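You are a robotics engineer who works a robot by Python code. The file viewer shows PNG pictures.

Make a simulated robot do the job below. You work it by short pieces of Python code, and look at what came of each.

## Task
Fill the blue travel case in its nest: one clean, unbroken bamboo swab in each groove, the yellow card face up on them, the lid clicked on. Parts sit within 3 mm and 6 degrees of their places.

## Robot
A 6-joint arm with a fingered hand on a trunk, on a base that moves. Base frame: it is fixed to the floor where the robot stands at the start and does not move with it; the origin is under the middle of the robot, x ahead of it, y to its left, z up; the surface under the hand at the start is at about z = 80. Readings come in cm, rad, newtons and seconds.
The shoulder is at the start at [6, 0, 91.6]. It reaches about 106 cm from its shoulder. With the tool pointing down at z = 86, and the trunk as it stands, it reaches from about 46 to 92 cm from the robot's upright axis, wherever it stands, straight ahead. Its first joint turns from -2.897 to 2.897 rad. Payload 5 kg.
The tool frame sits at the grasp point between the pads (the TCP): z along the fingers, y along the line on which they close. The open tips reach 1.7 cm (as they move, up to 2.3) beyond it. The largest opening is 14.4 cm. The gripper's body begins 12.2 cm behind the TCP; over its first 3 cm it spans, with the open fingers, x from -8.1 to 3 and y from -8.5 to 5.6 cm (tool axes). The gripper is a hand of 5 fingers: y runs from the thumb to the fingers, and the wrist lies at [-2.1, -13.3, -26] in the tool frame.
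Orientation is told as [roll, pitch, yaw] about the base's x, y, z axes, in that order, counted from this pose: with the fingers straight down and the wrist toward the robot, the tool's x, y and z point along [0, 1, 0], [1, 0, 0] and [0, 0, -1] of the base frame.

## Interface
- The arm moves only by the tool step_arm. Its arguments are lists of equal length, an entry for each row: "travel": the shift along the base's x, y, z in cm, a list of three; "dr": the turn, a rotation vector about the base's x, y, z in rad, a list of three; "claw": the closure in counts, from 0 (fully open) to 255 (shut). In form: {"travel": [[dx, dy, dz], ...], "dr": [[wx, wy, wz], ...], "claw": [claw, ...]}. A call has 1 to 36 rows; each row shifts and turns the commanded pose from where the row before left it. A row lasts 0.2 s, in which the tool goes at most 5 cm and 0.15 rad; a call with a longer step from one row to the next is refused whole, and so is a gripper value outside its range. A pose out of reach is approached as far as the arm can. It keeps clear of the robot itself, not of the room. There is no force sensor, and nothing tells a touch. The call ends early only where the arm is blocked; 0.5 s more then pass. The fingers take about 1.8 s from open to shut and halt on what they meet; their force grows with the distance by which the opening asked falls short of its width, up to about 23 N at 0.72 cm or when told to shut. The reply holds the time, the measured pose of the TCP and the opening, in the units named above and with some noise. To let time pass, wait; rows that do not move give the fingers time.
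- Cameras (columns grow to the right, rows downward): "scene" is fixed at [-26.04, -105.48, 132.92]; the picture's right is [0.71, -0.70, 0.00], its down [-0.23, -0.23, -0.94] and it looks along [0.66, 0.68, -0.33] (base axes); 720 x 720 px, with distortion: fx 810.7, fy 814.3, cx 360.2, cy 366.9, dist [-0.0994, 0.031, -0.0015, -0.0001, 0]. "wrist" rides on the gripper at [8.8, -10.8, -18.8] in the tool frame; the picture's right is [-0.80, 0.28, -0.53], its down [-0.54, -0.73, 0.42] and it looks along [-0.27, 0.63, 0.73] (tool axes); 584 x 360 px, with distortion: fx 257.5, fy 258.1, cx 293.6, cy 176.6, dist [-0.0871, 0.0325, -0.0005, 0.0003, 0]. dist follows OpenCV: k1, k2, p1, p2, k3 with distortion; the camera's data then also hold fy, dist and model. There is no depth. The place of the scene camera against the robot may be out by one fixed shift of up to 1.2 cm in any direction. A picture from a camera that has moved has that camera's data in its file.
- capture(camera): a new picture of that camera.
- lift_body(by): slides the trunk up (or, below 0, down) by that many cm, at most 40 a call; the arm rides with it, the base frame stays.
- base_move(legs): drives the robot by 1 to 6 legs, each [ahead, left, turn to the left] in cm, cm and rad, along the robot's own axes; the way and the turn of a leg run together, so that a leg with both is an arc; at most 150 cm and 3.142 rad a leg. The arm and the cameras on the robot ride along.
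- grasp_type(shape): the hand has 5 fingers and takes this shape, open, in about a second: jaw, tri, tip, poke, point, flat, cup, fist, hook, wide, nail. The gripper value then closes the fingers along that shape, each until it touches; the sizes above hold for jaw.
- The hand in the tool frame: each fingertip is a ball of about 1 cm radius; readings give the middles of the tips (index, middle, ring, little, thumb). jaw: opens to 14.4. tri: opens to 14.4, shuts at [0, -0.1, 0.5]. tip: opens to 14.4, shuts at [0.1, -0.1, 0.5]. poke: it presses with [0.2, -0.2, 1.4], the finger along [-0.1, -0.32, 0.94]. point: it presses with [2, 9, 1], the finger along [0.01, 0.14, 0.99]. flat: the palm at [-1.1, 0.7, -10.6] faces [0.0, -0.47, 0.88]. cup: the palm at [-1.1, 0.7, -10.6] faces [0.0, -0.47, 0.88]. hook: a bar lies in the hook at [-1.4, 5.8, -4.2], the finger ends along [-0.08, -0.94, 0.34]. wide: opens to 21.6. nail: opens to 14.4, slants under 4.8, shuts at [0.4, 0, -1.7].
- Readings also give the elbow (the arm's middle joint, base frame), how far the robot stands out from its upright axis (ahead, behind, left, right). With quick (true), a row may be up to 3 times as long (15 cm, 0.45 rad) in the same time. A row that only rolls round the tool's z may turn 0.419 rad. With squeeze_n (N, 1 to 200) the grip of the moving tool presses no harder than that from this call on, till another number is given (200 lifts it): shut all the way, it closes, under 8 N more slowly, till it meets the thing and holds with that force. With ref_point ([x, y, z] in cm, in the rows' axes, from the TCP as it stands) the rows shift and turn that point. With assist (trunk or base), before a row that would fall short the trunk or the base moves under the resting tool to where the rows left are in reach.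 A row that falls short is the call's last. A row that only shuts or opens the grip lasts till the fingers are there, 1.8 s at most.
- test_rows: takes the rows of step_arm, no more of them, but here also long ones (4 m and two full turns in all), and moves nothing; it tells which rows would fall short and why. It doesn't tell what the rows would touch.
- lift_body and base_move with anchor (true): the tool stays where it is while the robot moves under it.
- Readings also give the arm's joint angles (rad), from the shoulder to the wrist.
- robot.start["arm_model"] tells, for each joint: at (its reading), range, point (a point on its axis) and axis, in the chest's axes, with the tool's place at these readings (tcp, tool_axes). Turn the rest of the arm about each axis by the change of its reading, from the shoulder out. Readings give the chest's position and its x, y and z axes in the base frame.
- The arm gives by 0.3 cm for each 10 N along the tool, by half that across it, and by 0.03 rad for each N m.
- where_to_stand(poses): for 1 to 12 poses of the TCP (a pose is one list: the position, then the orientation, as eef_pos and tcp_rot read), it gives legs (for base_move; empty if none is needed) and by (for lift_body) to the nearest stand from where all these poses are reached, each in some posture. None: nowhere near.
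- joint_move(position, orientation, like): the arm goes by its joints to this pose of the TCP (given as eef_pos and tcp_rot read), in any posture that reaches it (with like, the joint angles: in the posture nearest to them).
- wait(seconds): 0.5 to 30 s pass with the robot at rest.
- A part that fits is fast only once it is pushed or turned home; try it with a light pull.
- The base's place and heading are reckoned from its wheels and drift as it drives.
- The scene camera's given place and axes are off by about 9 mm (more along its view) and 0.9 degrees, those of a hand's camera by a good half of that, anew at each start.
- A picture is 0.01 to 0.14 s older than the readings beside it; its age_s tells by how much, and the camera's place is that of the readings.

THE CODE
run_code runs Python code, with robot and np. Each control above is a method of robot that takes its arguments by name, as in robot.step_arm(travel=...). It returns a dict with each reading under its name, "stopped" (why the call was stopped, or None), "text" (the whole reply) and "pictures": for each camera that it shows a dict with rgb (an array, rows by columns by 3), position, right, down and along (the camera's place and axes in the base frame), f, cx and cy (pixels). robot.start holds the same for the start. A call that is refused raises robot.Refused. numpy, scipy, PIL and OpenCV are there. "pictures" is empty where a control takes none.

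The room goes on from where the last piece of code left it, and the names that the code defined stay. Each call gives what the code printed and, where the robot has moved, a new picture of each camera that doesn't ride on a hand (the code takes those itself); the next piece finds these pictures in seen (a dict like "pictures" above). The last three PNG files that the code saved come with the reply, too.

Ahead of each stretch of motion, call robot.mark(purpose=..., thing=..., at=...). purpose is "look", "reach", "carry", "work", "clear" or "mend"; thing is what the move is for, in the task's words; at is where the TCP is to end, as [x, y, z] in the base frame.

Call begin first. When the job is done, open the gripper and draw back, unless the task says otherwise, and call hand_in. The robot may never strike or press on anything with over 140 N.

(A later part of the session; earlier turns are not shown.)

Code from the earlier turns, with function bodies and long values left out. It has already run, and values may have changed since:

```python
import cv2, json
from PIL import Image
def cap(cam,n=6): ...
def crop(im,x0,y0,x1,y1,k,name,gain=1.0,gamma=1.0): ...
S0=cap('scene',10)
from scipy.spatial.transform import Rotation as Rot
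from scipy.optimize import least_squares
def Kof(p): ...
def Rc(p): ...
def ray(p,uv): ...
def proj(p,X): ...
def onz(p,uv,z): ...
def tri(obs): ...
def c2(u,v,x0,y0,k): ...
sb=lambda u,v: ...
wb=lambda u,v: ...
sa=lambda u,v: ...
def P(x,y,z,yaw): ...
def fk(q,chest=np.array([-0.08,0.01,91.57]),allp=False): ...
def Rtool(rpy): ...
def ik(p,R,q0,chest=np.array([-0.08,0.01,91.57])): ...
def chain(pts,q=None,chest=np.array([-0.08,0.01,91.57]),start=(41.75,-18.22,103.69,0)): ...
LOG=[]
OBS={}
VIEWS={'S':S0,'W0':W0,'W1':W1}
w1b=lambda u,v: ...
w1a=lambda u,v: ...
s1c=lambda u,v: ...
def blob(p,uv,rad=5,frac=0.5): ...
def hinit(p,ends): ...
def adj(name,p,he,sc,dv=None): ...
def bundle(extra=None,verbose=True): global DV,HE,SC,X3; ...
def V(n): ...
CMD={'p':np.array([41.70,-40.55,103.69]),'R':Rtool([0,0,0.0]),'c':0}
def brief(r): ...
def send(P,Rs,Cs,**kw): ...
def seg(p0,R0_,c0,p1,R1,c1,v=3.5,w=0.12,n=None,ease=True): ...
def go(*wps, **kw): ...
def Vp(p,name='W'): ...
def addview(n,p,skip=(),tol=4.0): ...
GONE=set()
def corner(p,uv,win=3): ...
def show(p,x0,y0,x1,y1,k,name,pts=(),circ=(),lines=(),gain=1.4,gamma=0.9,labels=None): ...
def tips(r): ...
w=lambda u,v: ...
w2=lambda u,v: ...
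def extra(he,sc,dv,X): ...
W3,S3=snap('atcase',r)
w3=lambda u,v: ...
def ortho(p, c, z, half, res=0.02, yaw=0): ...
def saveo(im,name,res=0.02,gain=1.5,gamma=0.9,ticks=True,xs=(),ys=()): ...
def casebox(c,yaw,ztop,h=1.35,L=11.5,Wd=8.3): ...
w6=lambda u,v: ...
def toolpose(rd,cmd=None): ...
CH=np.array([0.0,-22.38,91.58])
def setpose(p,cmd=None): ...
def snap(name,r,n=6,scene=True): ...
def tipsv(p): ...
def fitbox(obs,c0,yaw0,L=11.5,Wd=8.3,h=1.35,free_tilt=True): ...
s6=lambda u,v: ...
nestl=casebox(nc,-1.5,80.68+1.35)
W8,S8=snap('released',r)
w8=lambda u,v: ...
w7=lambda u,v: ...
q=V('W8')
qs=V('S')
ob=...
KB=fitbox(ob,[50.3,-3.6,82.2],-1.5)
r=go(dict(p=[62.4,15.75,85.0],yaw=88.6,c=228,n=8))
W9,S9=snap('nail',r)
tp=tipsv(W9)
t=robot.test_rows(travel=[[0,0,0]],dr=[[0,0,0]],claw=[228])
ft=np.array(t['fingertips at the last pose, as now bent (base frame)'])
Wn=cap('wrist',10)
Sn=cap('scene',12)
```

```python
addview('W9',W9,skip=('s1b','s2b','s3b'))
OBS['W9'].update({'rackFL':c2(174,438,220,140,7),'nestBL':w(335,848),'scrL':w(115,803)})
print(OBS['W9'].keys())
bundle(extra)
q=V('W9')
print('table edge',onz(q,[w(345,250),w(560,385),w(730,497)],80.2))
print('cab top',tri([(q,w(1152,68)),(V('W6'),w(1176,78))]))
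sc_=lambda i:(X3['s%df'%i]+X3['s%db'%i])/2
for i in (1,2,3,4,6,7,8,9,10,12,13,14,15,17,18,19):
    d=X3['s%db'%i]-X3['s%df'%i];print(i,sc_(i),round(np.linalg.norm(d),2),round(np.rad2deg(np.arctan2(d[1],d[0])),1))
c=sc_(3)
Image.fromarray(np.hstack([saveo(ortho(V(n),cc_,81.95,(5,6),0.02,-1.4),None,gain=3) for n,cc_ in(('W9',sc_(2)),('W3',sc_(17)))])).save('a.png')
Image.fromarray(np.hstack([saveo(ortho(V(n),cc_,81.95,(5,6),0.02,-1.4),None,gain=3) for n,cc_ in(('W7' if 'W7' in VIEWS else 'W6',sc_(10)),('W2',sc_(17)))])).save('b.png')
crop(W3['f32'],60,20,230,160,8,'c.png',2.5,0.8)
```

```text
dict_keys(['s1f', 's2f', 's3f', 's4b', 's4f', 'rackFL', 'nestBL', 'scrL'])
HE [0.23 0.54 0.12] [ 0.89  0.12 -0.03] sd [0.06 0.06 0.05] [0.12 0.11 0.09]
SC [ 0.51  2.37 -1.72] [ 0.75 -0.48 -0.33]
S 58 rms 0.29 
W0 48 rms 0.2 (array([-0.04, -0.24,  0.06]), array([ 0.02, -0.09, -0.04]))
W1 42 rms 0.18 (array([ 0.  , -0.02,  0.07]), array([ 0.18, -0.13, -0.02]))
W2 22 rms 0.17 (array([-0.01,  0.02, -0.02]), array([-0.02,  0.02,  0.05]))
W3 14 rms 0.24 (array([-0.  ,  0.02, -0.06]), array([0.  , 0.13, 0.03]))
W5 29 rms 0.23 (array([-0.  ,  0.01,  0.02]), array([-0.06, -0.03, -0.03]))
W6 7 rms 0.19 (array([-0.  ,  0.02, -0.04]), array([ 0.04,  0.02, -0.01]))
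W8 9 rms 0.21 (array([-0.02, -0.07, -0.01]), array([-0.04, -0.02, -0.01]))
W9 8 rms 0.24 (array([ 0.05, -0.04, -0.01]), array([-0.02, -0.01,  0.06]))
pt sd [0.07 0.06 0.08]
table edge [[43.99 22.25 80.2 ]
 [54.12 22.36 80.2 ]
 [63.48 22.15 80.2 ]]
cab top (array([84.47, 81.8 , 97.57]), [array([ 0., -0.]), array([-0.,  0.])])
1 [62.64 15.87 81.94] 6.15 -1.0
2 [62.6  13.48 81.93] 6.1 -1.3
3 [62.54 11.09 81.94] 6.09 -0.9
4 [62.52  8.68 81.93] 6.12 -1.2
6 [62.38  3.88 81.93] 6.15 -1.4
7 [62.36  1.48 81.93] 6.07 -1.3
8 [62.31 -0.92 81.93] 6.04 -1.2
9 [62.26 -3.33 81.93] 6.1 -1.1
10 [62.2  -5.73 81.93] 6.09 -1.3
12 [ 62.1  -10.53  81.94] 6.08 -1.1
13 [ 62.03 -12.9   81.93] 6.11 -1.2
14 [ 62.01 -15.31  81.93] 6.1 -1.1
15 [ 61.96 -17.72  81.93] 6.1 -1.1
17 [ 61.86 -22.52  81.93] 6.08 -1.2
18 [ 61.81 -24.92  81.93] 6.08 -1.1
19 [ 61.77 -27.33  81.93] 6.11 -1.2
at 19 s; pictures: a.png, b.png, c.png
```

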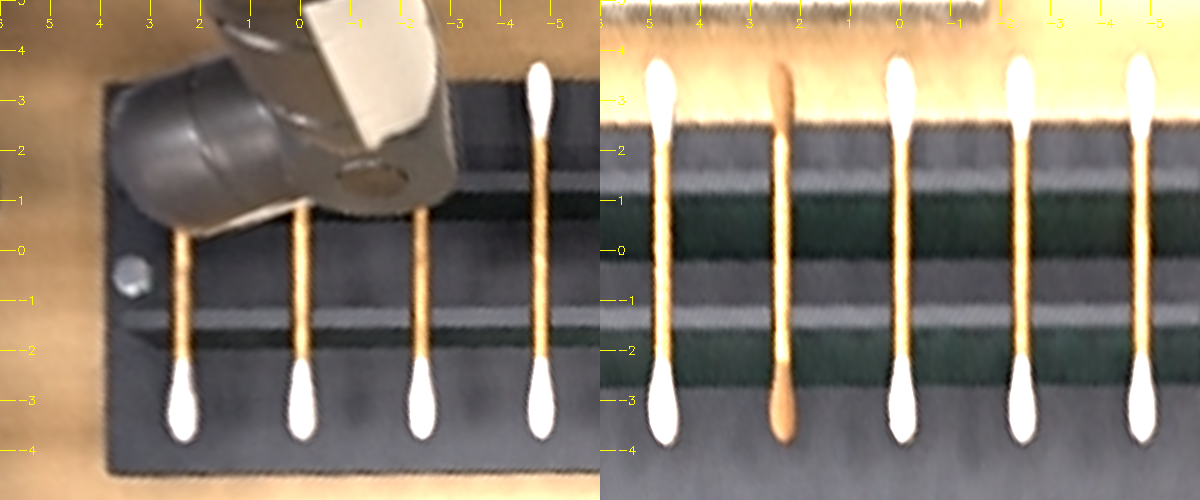

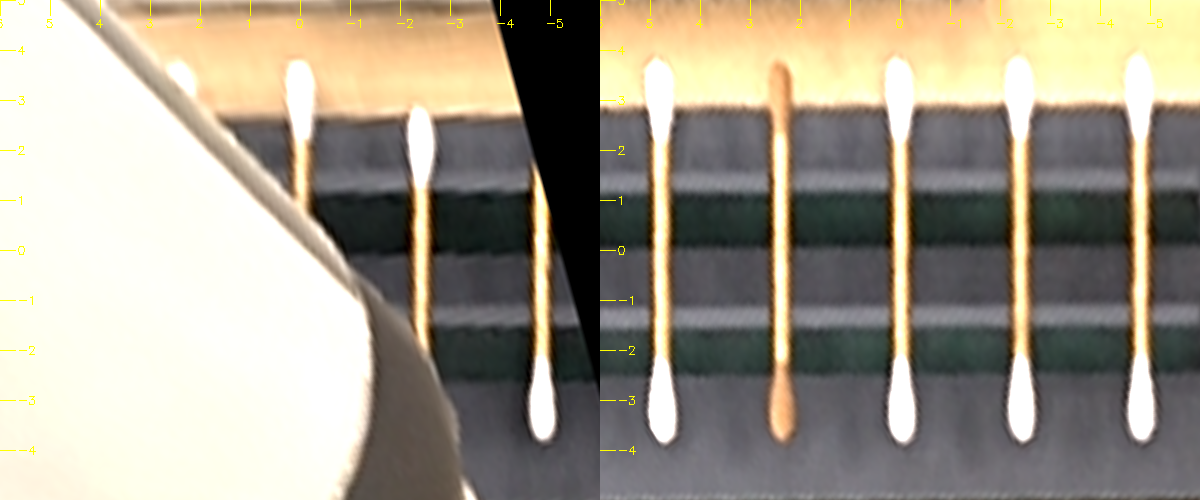

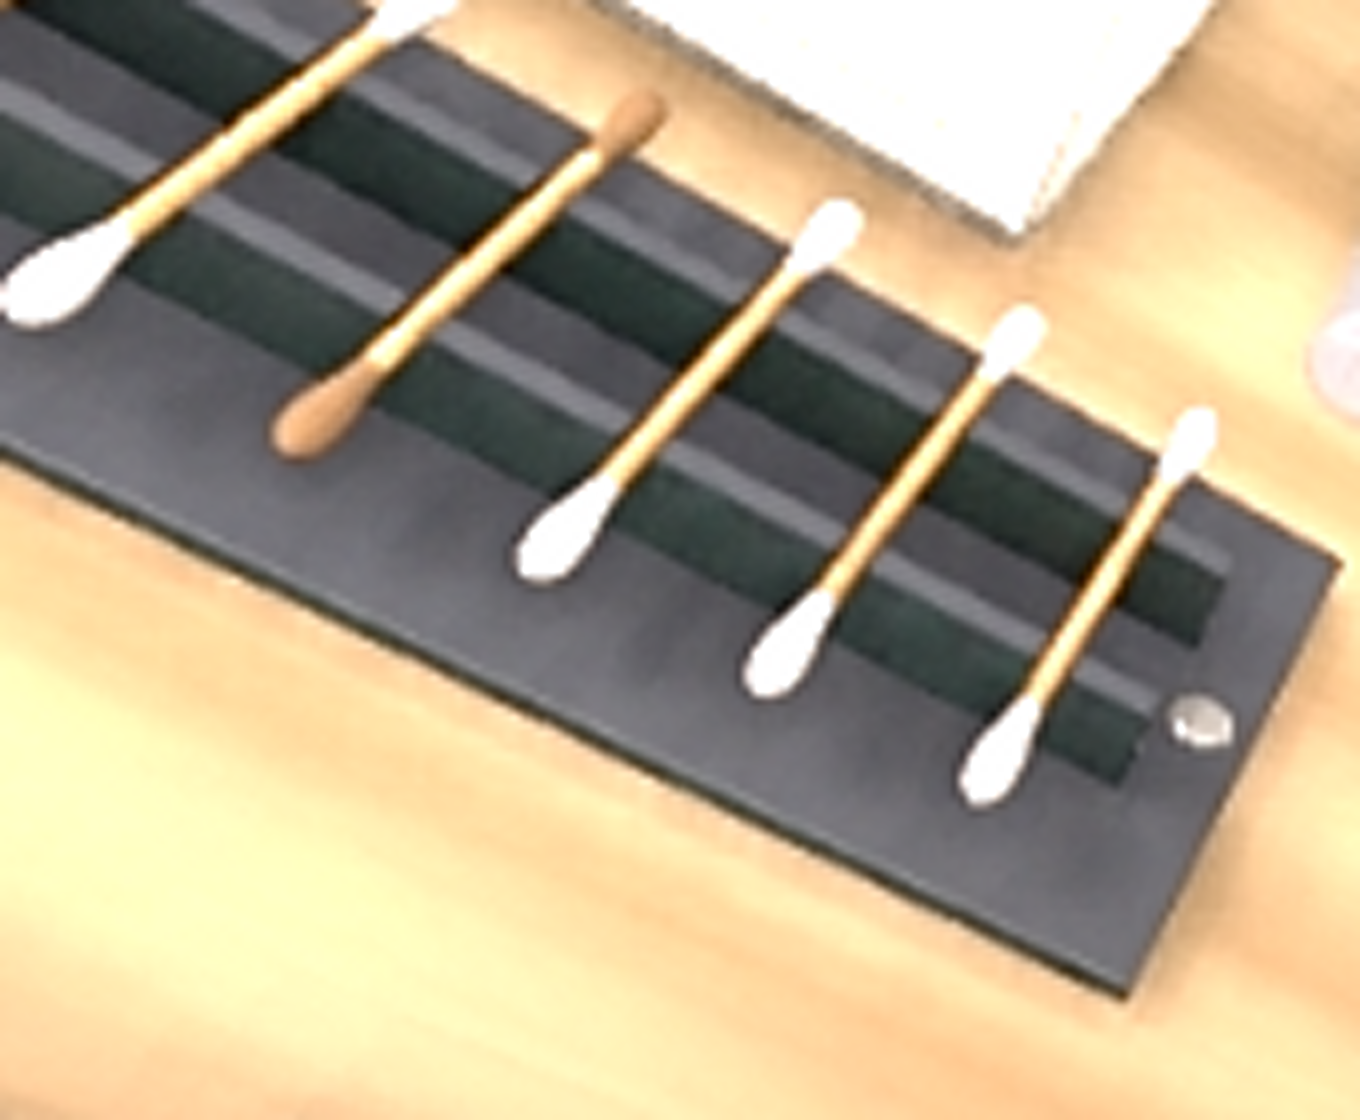

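```python
qs=V('S')
crop(S0['f32'],100,240,340,400,5,'a.png',2)
print(onz(qs,[[137,302],[250,279],[318,263],[172,231],[6,253]],97.57))
print(onz(V('W9'),[w(775,0),w(1045,243),w(1152,68),w(1280,330)],97.57))
print(onz(V('W6'),[w(905,0),w(1270,325),w(1176,78),w(1320,340)],97.57))
print(onz(V('W6'),[w(450,547),w(470,562)],0),onz(V('W5'),[w(231,468),w(275,462)],0))
```

```text
[[40.89 22.   97.57]
 [66.27 23.41 97.57]
 [86.36 26.34 97.57]
 [87.01 86.38 97.57]
 [42.31 86.42 97.57]]
[[53.12 23.26 97.57]
 [63.3  23.38 97.57]
 [84.44 81.72 97.57]
 [85.38 40.12 97.57]]
[[44.84 13.54 97.57]
 [73.01 20.52 97.57]
 [84.52 81.92 97.57]
 [84.79 29.84 97.57]]
[[42.45 24.9   0.  ]
 [46.3  24.27  0.  ]] [[42.27 25.34  0.  ]
 [47.83 25.    0.  ]]
at 19 s; pictures: a.png
```

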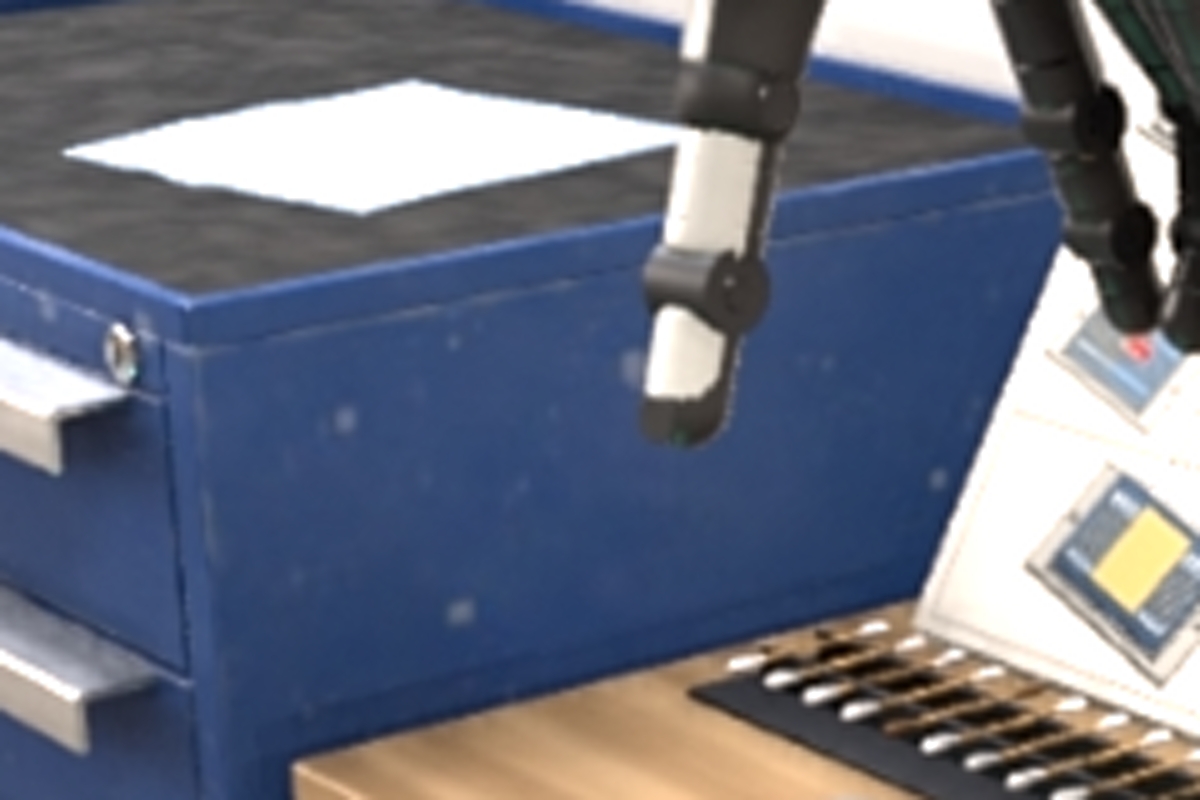

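```python
robot.mark(purpose='mend',thing='bamboo swab',at=[62.6,12,85.5])
r=go(dict(p=[62.5,12,85.5],v=2))
r=robot.grasp_type(shape='tip'); print(r['fingertips'],r['width']); CMD['c']=0
robot.mark(purpose='reach',thing='bamboo swab',at=[62.65,15.9,84.3])
r=go(dict(c=130,n=1),dict(p=[62.7,15.95,84.6],yaw=88.8,c=241,n=5),dict(n=2),squeeze_n=200)
print(r['fingertips'])
t=robot.test_rows(travel=[[0,0,0]],dr=[[0,0,0]],claw=[241])
W10,S10=snap('tip',r)
ft=np.array(t['fingertips at the last pose, as now bent (base frame)']);print((ft-W10['tp'])@W10['tR'])
tp=tipsv(W10)
show(Vp(W10),220,150,370,310,8,'a.png',pts=[X3[k] for k in X3 if not k.startswith('case')],circ=[(tp[0],.9),(tp[4],1.05)],gain=2)
show(Vp(S10,'S'),220,310,320,400,12,'b.png',circ=[(tp[0],.9),(tp[4],1.05)],gain=2.2)
```

```text
t 20.3 pos [62.48, 11.98, 85.57] rot [0.0, -0.003, 1.542] w 1.63 stop None | cmd [62.5 12.  85.5] [0.0, 0.0, 1.546]
[[0.08, 7.5, 0.42], [-1.23, -0.48, -6.72], [-3.57, -1.01, -7.76], [-5.18, -1.17, -8.8], [0.14, -7.95, 0.41]] 12.81
t 24.8 pos [62.61, 15.87, 84.64] rot [0.002, 0.001, 1.542] w 0.65 stop None | cmd [62.7  15.95 84.6 ] [0.0, 0.0, 1.55]
[[0.21, 1.34, 0.59], [-1.25, -0.55, -6.72], [-3.52, -1.04, -7.95], [-5.18, -1.17, -8.8], [0.03, -1.4, 0.44]]
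[[ 0.21  1.3   0.56]
 [-1.33 -0.57 -6.75]
 [-3.54 -1.01 -7.95]
 [-5.25 -1.27 -8.85]
 [-0.06 -1.4   0.35]]
at 25 s; pictures: scene, a.png, b.png
```

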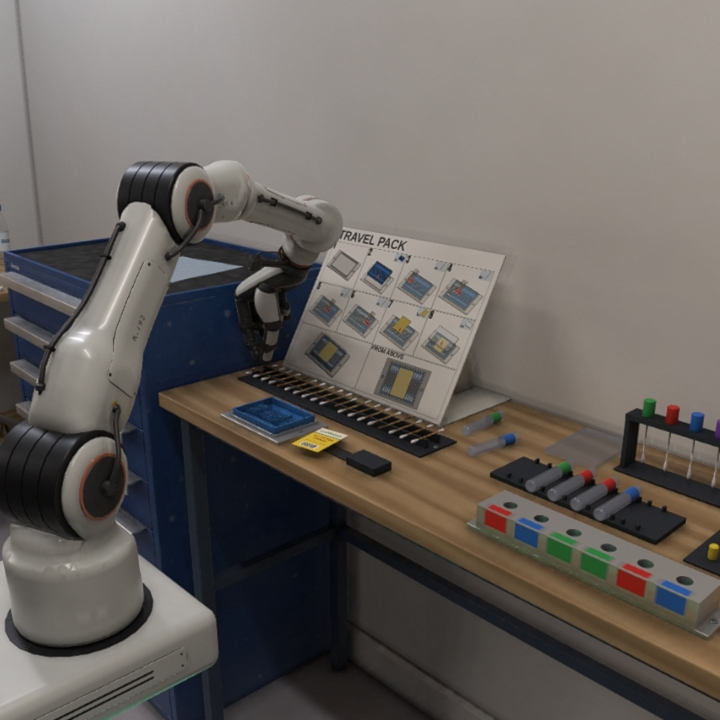

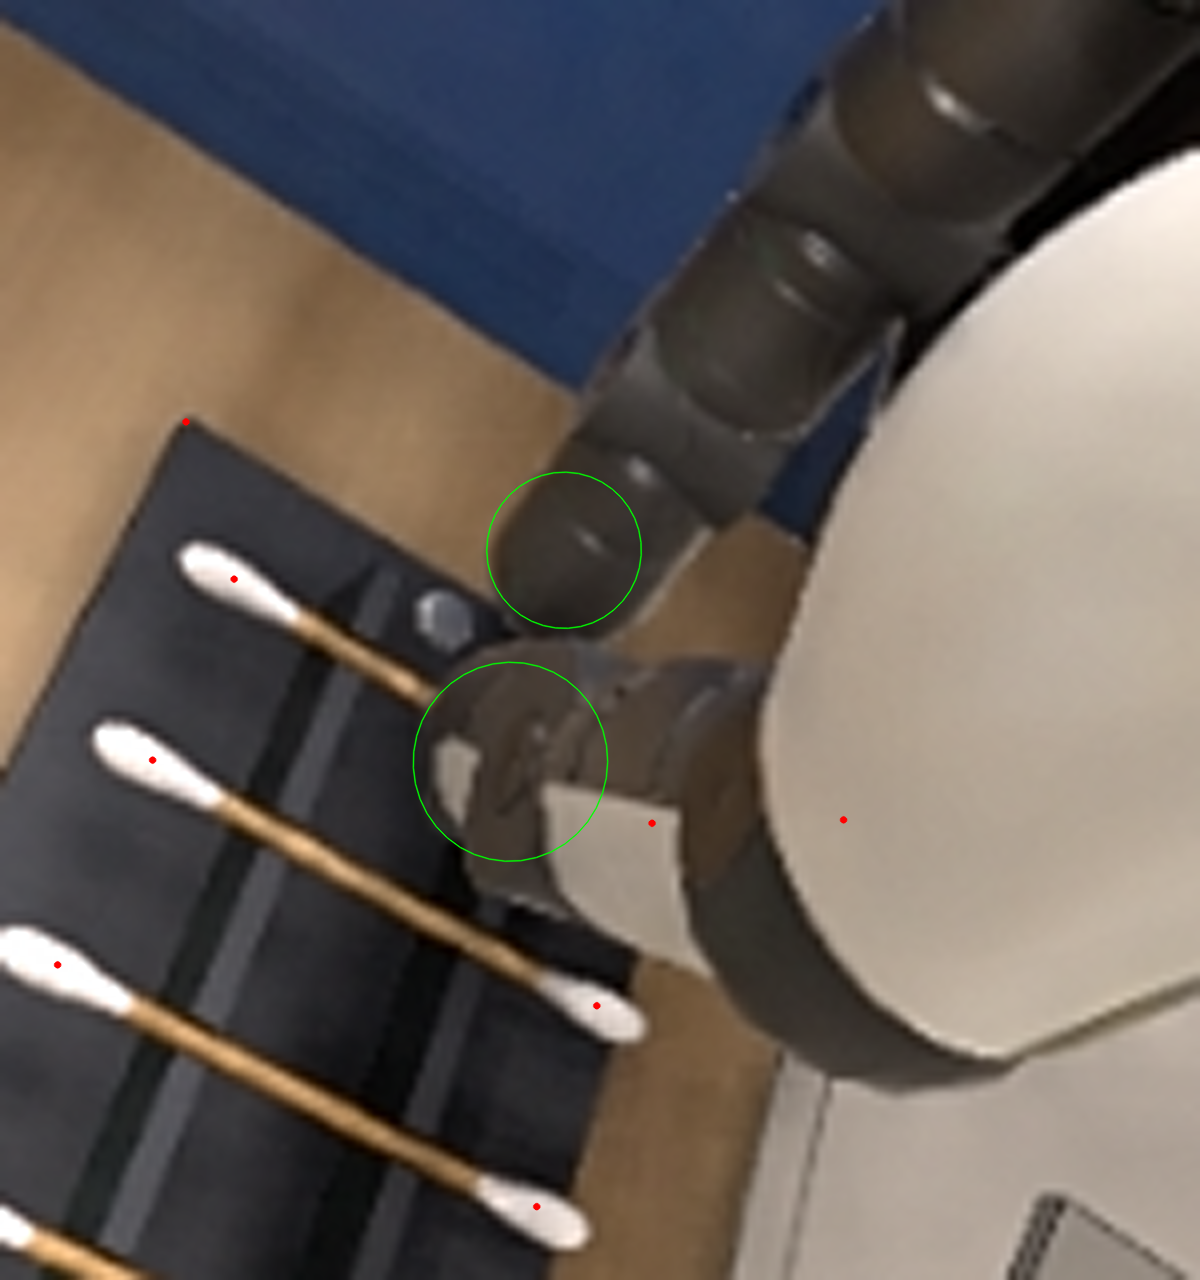

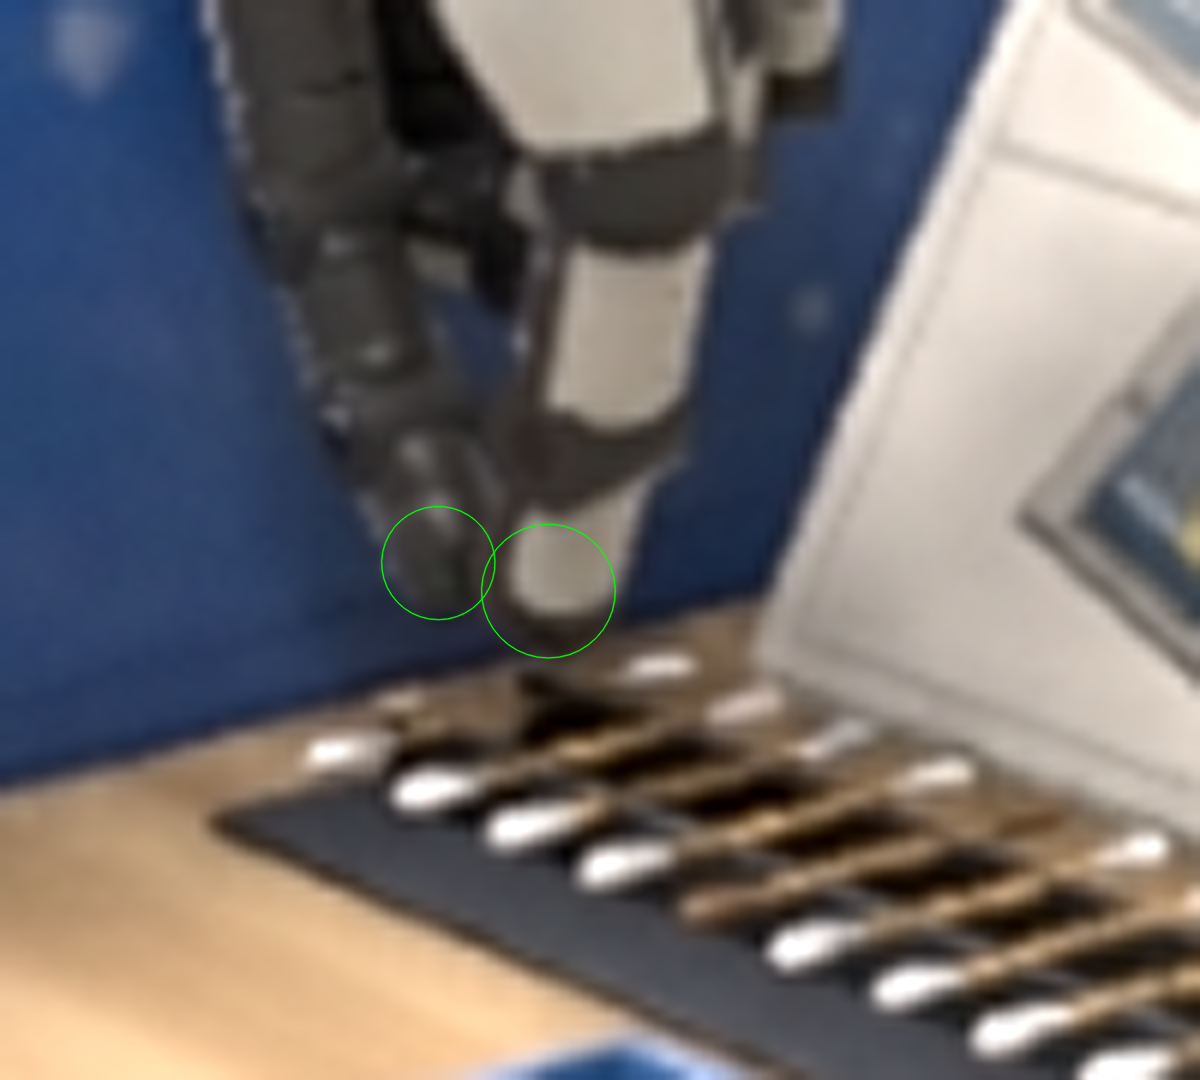

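```python
def register(p,obs,verbose=True,sp=0.1,sr=0.003):
    # obs: list of (X,uv); returns refined camera and tool pose
    X=np.array([o[0] for o in obs]);uv=np.array([o[1] for o in obs])
    def f(d): return np.r_[((proj(adj('W',p,HE,SC,d),X)-uv)/0.35).ravel(),d[:3]/sp,d[3:]/sr]
    r=least_squares(f,np.zeros(6),loss='soft_l1');d=r.x
    q=adj('W',p,HE,SC,d);q['tp']=p['tp']+d[:3];q['tR']=Rot.from_rotvec(d[3:]).as_matrix()@p['tR']
    if verbose: print('reg n',len(obs),'tcp',q['tp'],'-cmd',q['tp']-p['cmd'][0],'drot',np.rad2deg(d[3:]),'rms',round(float(np.sqrt(np.mean((proj(q,X)-uv)**2))),2))
    return q
def headobs(p,skip=(),tol=3.0):
    q=Vp(p);out=[]
    for k,X in X3.items():
        if k[0]=='s' and k[1].isdigit() and k not in skip and int(k[1:-1]) not in GONE:
            c=(X-q['position'])@Rc(q)
            if c[2]<5 or abs(c[0]/c[2])>1.25 or abs(c[1]/c[2])>0.8: continue
            uv=proj(q,X)[0]
            ends=proj(q,[X+[0.9,0,0],X-[0.9,0,0]])
            if any(not(3<e[0]<580 and 3<e[1]<356) or HM[int(e[1]),int(e[0])] for e in ends): continue
            b=blob(p,uv,int(np.clip(257/c[2],5,14)))
            if b is not None and np.linalg.norm(b-uv)<tol: out.append((X,b,k))
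    return out
# mask of the hand in the wrist picture (tip shape, nearly shut)
HM=np.zeros((360,584),np.uint8)
poly=np.array([c2(u,v,220,150,8) for u,v in[(900,0),(480,520),(480,610),(410,700),(430,860),(520,940),(700,1010),(780,1090),(1000,1110),(1200,1020)]]+[[440,250],[520,359],[583,359],[583,150],[400,90],[360,100]])
cv2.fillPoly(HM,[np.round(poly).astype(np.int32)],1)
ho=headobs(W10);print([o[2] for o in ho])
q=register(W10,ho)
SW={i:sc_(i) for i in (1,2,3,4,6,7,8,9,10,12,13,14,15,17,18,19)}
off=q['tp']-W10['cmd'][0]
YAW=84.5
tgt=SW[1]+np.array([0.10,0.22,0.75])-off
print(tgt)
robot.mark(purpose='reach',thing='bamboo swab',at=tgt.round(2).tolist())
r=go(dict(p=tgt+[0,0,0.9],yaw=YAW,n=2),dict(p=tgt,n=3))
W11,S11=snap('atswab1',r)
q=register(W11,headobs(W11,skip=('s1f','s1b')))
tp=q['tp']+np.array(r['fingertips'])@q['tR'].T;print(tp[[0,4]]-SW[1])
show(q,220,150,370,310,8,'a.png',pts=[X3[k] for k in X3 if not k.startswith('case')],circ=[(tp[0],.9),(tp[4],1.05)],gain=2)
show(Vp(S11,'S'),230,335,310,395,15,'b.png',circ=[(tp[0],.9),(tp[4],1.05)],gain=2.2)
```

```text
['s1f', 's2b', 's2f', 's3b', 's3f', 's4b', 's4f']
reg n 7 tcp [62.67 15.96 84.57] -cmd [-0.03  0.01 -0.03] drot [-0.    0.01  0.06] rms 0.3
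[62.77 16.08 82.73]
t 26.1 pos [62.71, 15.98, 82.91] rot [0.007, 0.002, 1.475] w 0.69 stop None | cmd [62.77 16.08 82.73] [0.0, 0.0, 1.475]
reg n 5 tcp [62.78 16.11 82.87] -cmd [0.01 0.02 0.14] drot [-0.01 -0.02  0.03] rms 0.21
[[ 0.16  1.48  0.38]
 [-0.06 -1.31  0.35]]
at 26 s; pictures: scene, a.png, b.png
```

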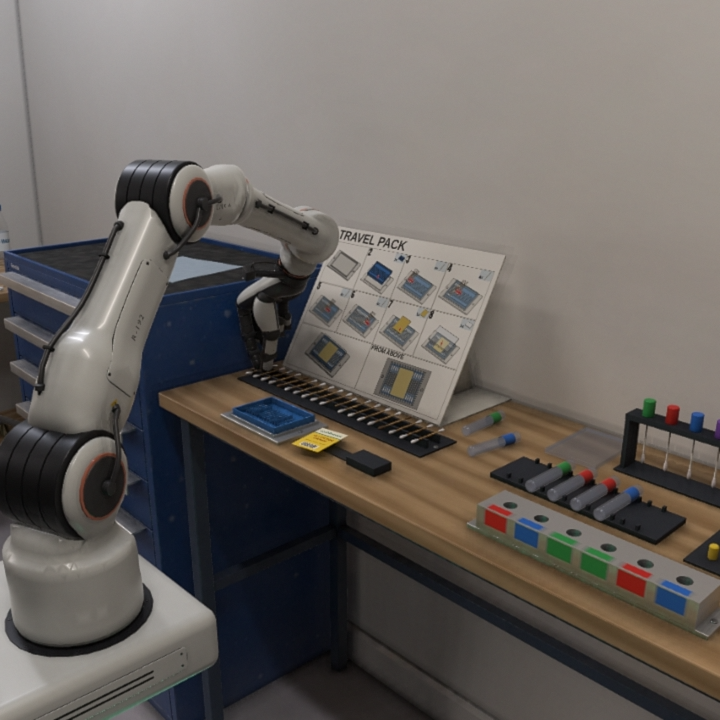

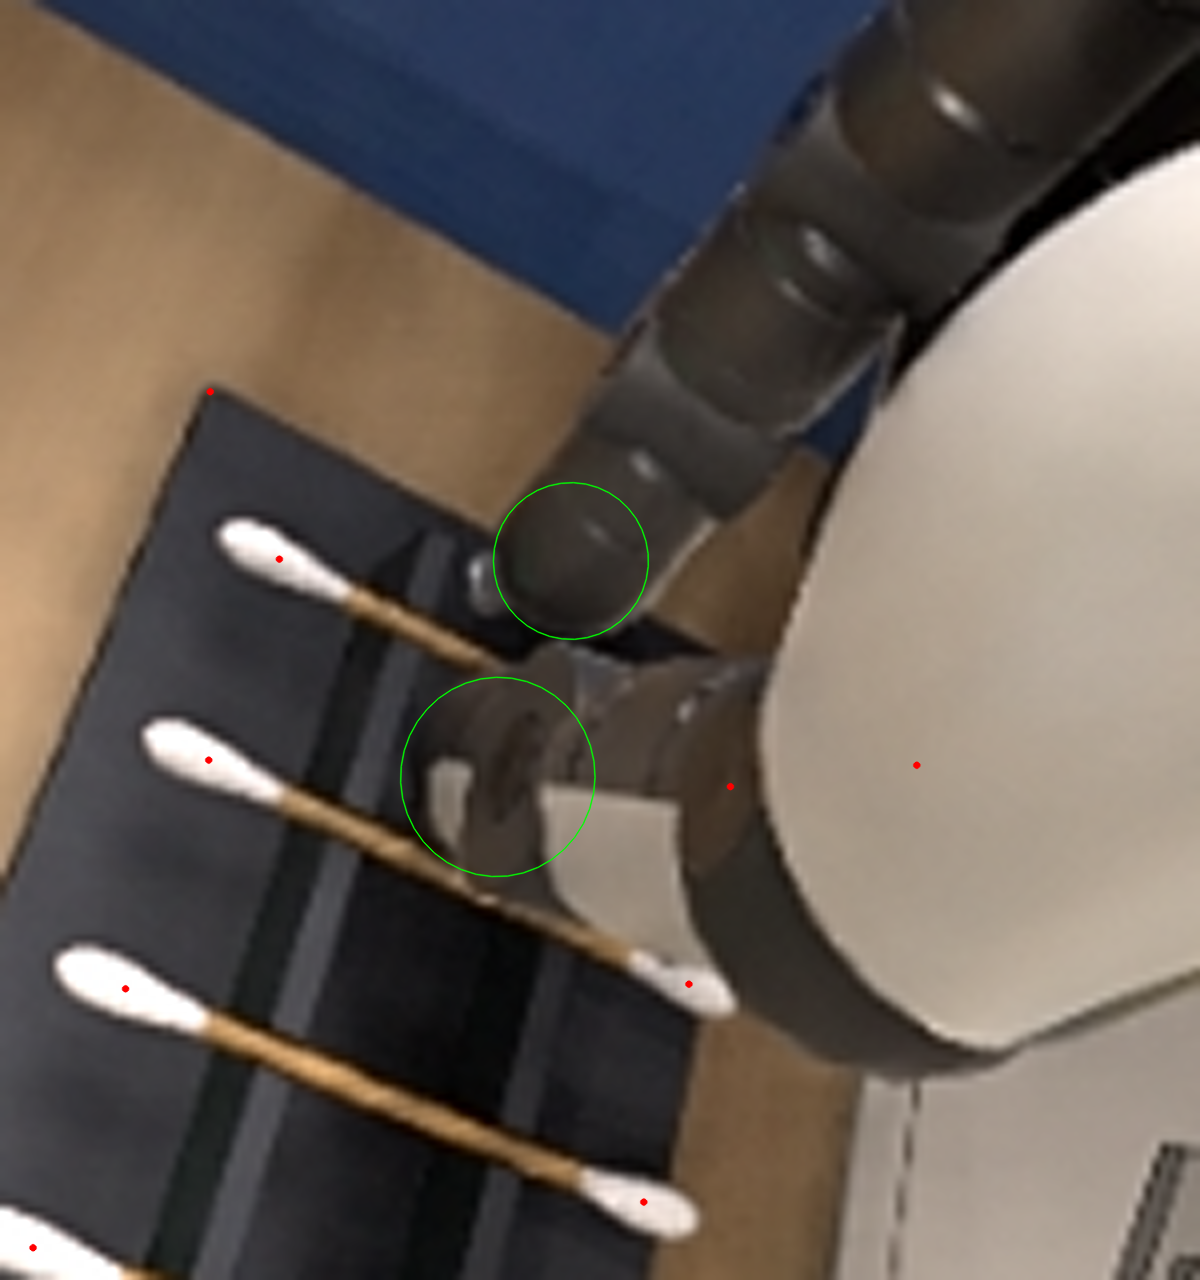

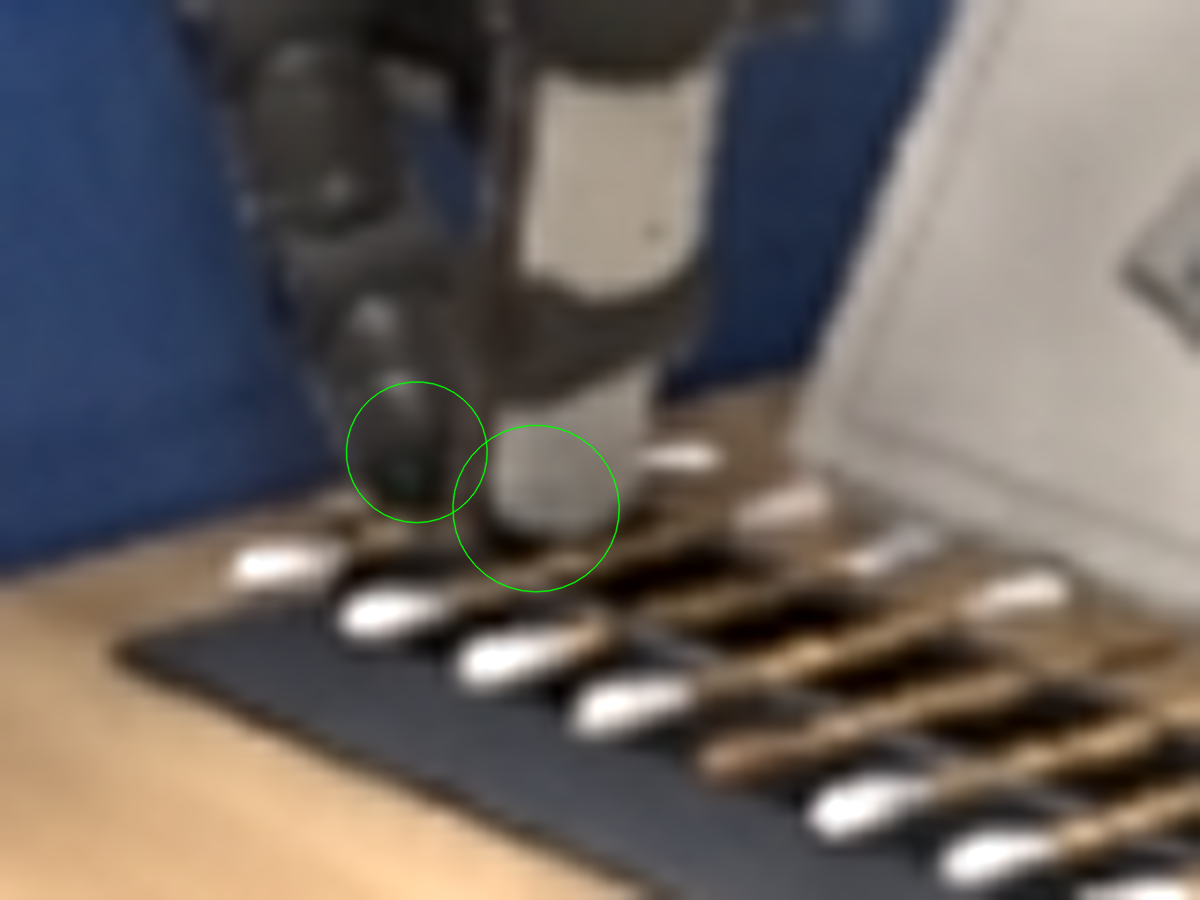

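```python
print(W10['read']['fingertips'],W11['read']['fingertips'],W11['read']['joint angles'])
t=robot.test_rows(travel=[[0,0,0]],dr=[[0,0,0]],claw=[241]);print(t['text'])
for n,p,s in LOG[5:]:
    rd=p['read']; pp,RR=fk(np.array(rd['joint angles']),CH); print(n,np.array(rd['eef_pos'])-p['cmd'][0] if 'cmd' in p else '',pp-p['cmd'][0] if 'cmd' in p else '',np.rad2deg(Rot.from_matrix(RR@p['cmd'][1].T).as_rotvec()) if 'cmd' in p else '')
def big(p,x0,y0,x1,y1,k,gain=2.5):
    a=np.clip(p['f32'][y0:y1,x0:x1]*gain/255,0,1)**0.8*255
    return np.clip(cv2.resize(a,None,fx=k,fy=k,interpolation=cv2.INTER_CUBIC),0,255).astype(np.uint8)
Image.fromarray(np.hstack([big(W10,260,195,325,285,12),big(W11,260,195,325,285,12)])).save('a.png')
for o in headobs(W11): print(o[2],onz(q,o[1],81.93)[0]-o[0])
```

```text
[[0.21, 1.34, 0.59], [-1.25, -0.55, -6.72], [-3.52, -1.04, -7.95], [-5.18, -1.17, -8.8], [0.03, -1.4, 0.44]] [[0.1, 1.24, 0.55], [-1.25, -0.55, -6.72], [-3.52, -1.04, -7.95], [-5.33, -1.16, -8.7], [0.05, -1.56, 0.58]] [-0.408, 0.583, 0.0, 1.328, 0.356, 1.175, -1.695]
every row is in reach
fingertips at the last pose, as now bent (base frame): [[62.8, 17.3, 82.2], [64.0, 15.4, 89.5], [66.2, 14.7, 90.7], [67.8, 14.3, 91.5], [62.6, 14.5, 82.3]]
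abovenest   
innest [-0.05 -0.06  0.3 ] [-0.   -0.08  0.35] [0.03 0.   0.13]
released [ 0.07 -0.14  0.05] [-0.1  -0.14  0.23] [-0.02  0.09  0.02]
nail [-0.09 -0.07 -0.02] [-0.1  -0.18  0.23] [-0.16  0.11 -0.04]
tip [-0.09 -0.08  0.04] [-0.18 -0.05  0.11] [ 0.09  0.03 -0.29]
atswab1 [-0.06 -0.1   0.18] [-0.1  -0.1   0.25] [ 0.04  0.16 -0.09]
s1f [-0.03  0.05 -0.02]
s2f [-0.03  0.01  0.  ]
s3b [ 0.03 -0.01 -0.02]
s3f [ 0.01  0.   -0.01]
s4b [-0.02 -0.   -0.02]
s4f [ 0.01 -0.    0.01]
at 26 s; pictures: scene, a.png
```

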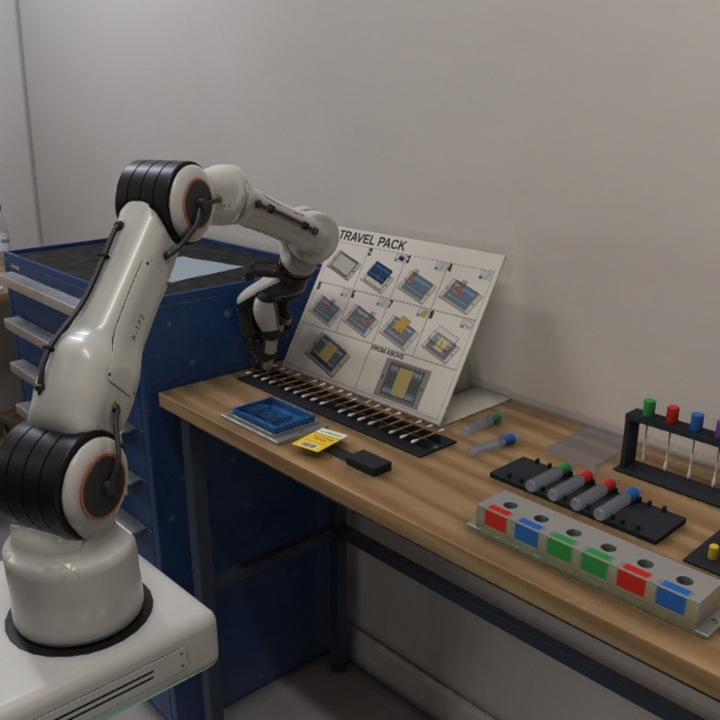

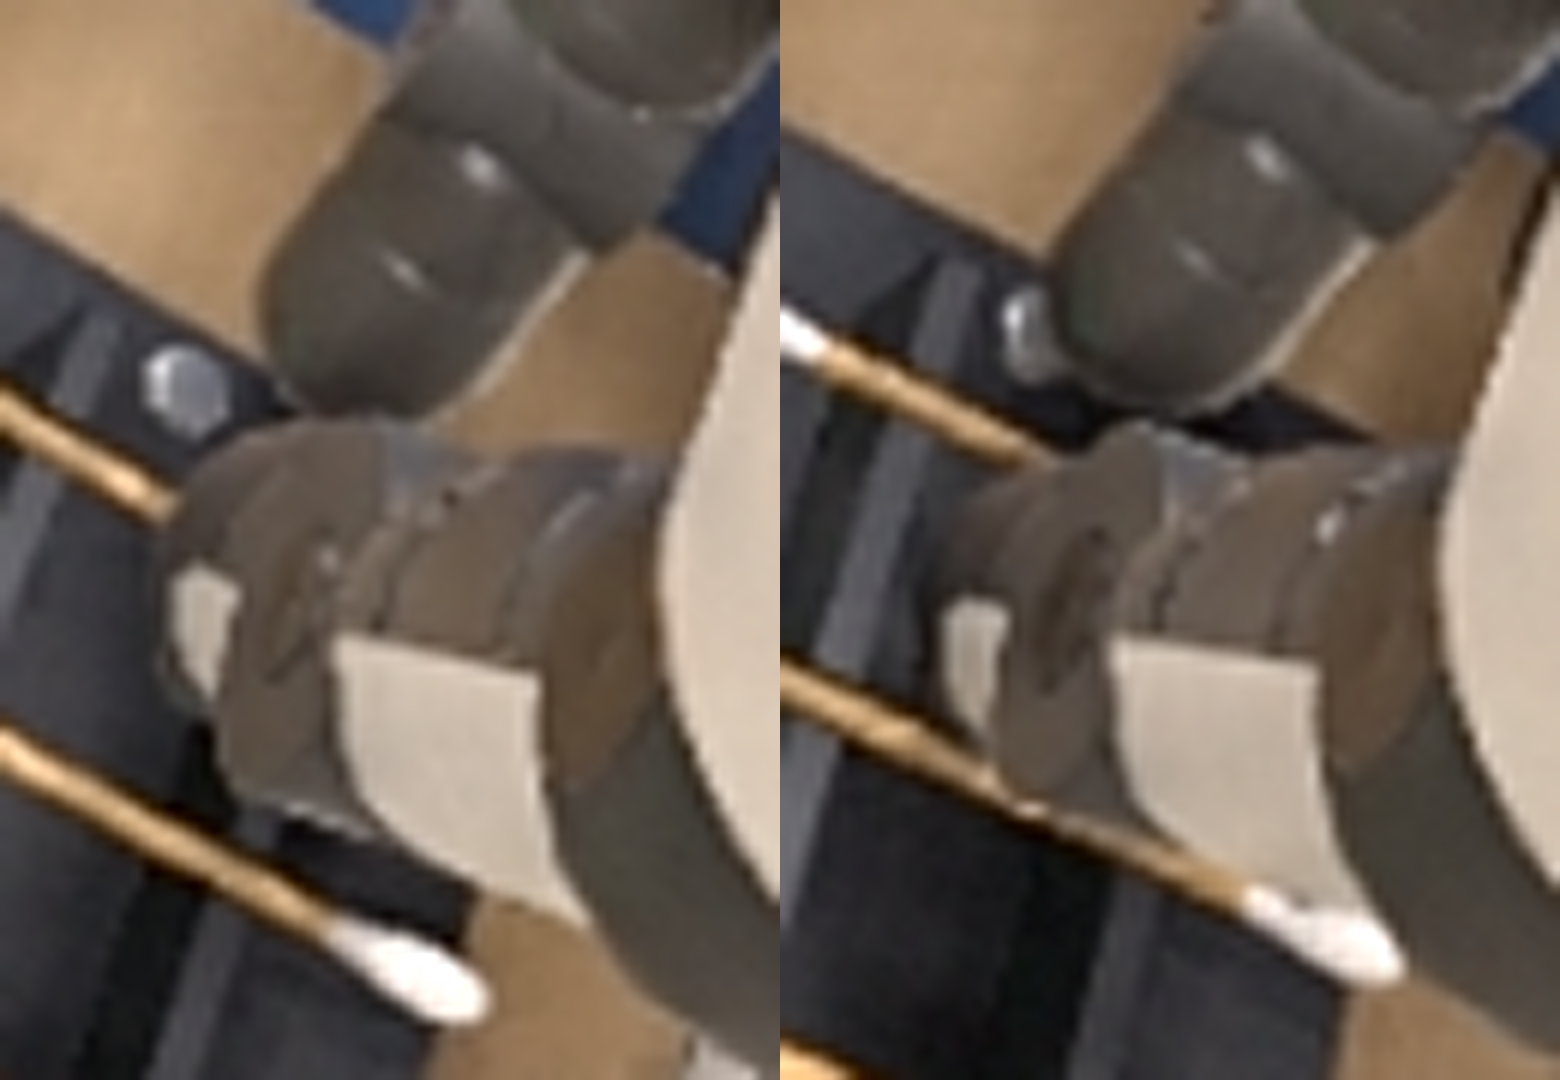

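```python
r=go(dict(p=CMD['p']+[0,-0.08,0.06],c=255,n=1),dict(n=2),squeeze_n=4)
print(r['fingertips'])
W12,S12=snap('pinch1',r,scene=False)
robot.mark(purpose='carry',thing='bamboo swab',at=[50.5,1.6,83.5])
r=go(dict(p=CMD['p']+[0,0,1.6],n=2,ease=False))
print(r['fingertips'])
W13,S13=snap('lift1',r)
Image.fromarray(np.hstack([big(W12,235,190,335,290,8),big(W13,235,190,335,290,8)])).save('a.png')
crop(S13['f32'],230,335,310,395,15,'b.png',2.2,0.9)
```

```text
t 27.2 pos [62.93, 15.94, 82.87] rot [0.003, 0.001, 1.472] w 0.0 stop None | cmd [62.77 16.   82.79] [0.0, 0.0, 1.475]
[[0.26, 0.62, 0.47], [-1.33, -0.5, -7.39], [-3.55, -1.02, -8.4], [-5.1, -1.13, -9.35], [0.04, -0.58, 0.46]]
t 28.0 pos [62.75, 16.01, 84.5] rot [0.003, 0.001, 1.472] w 0.0 stop None | cmd [62.77 16.   84.39] [0.0, 0.0, 1.475]
[[0.21, 0.78, 0.64], [-1.15, -0.35, -7.8], [-3.61, -0.83, -8.89], [-5.15, -0.95, -9.58], [-0.14, -0.71, 0.37]]
at 28 s; pictures: scene, a.png, b.png
```

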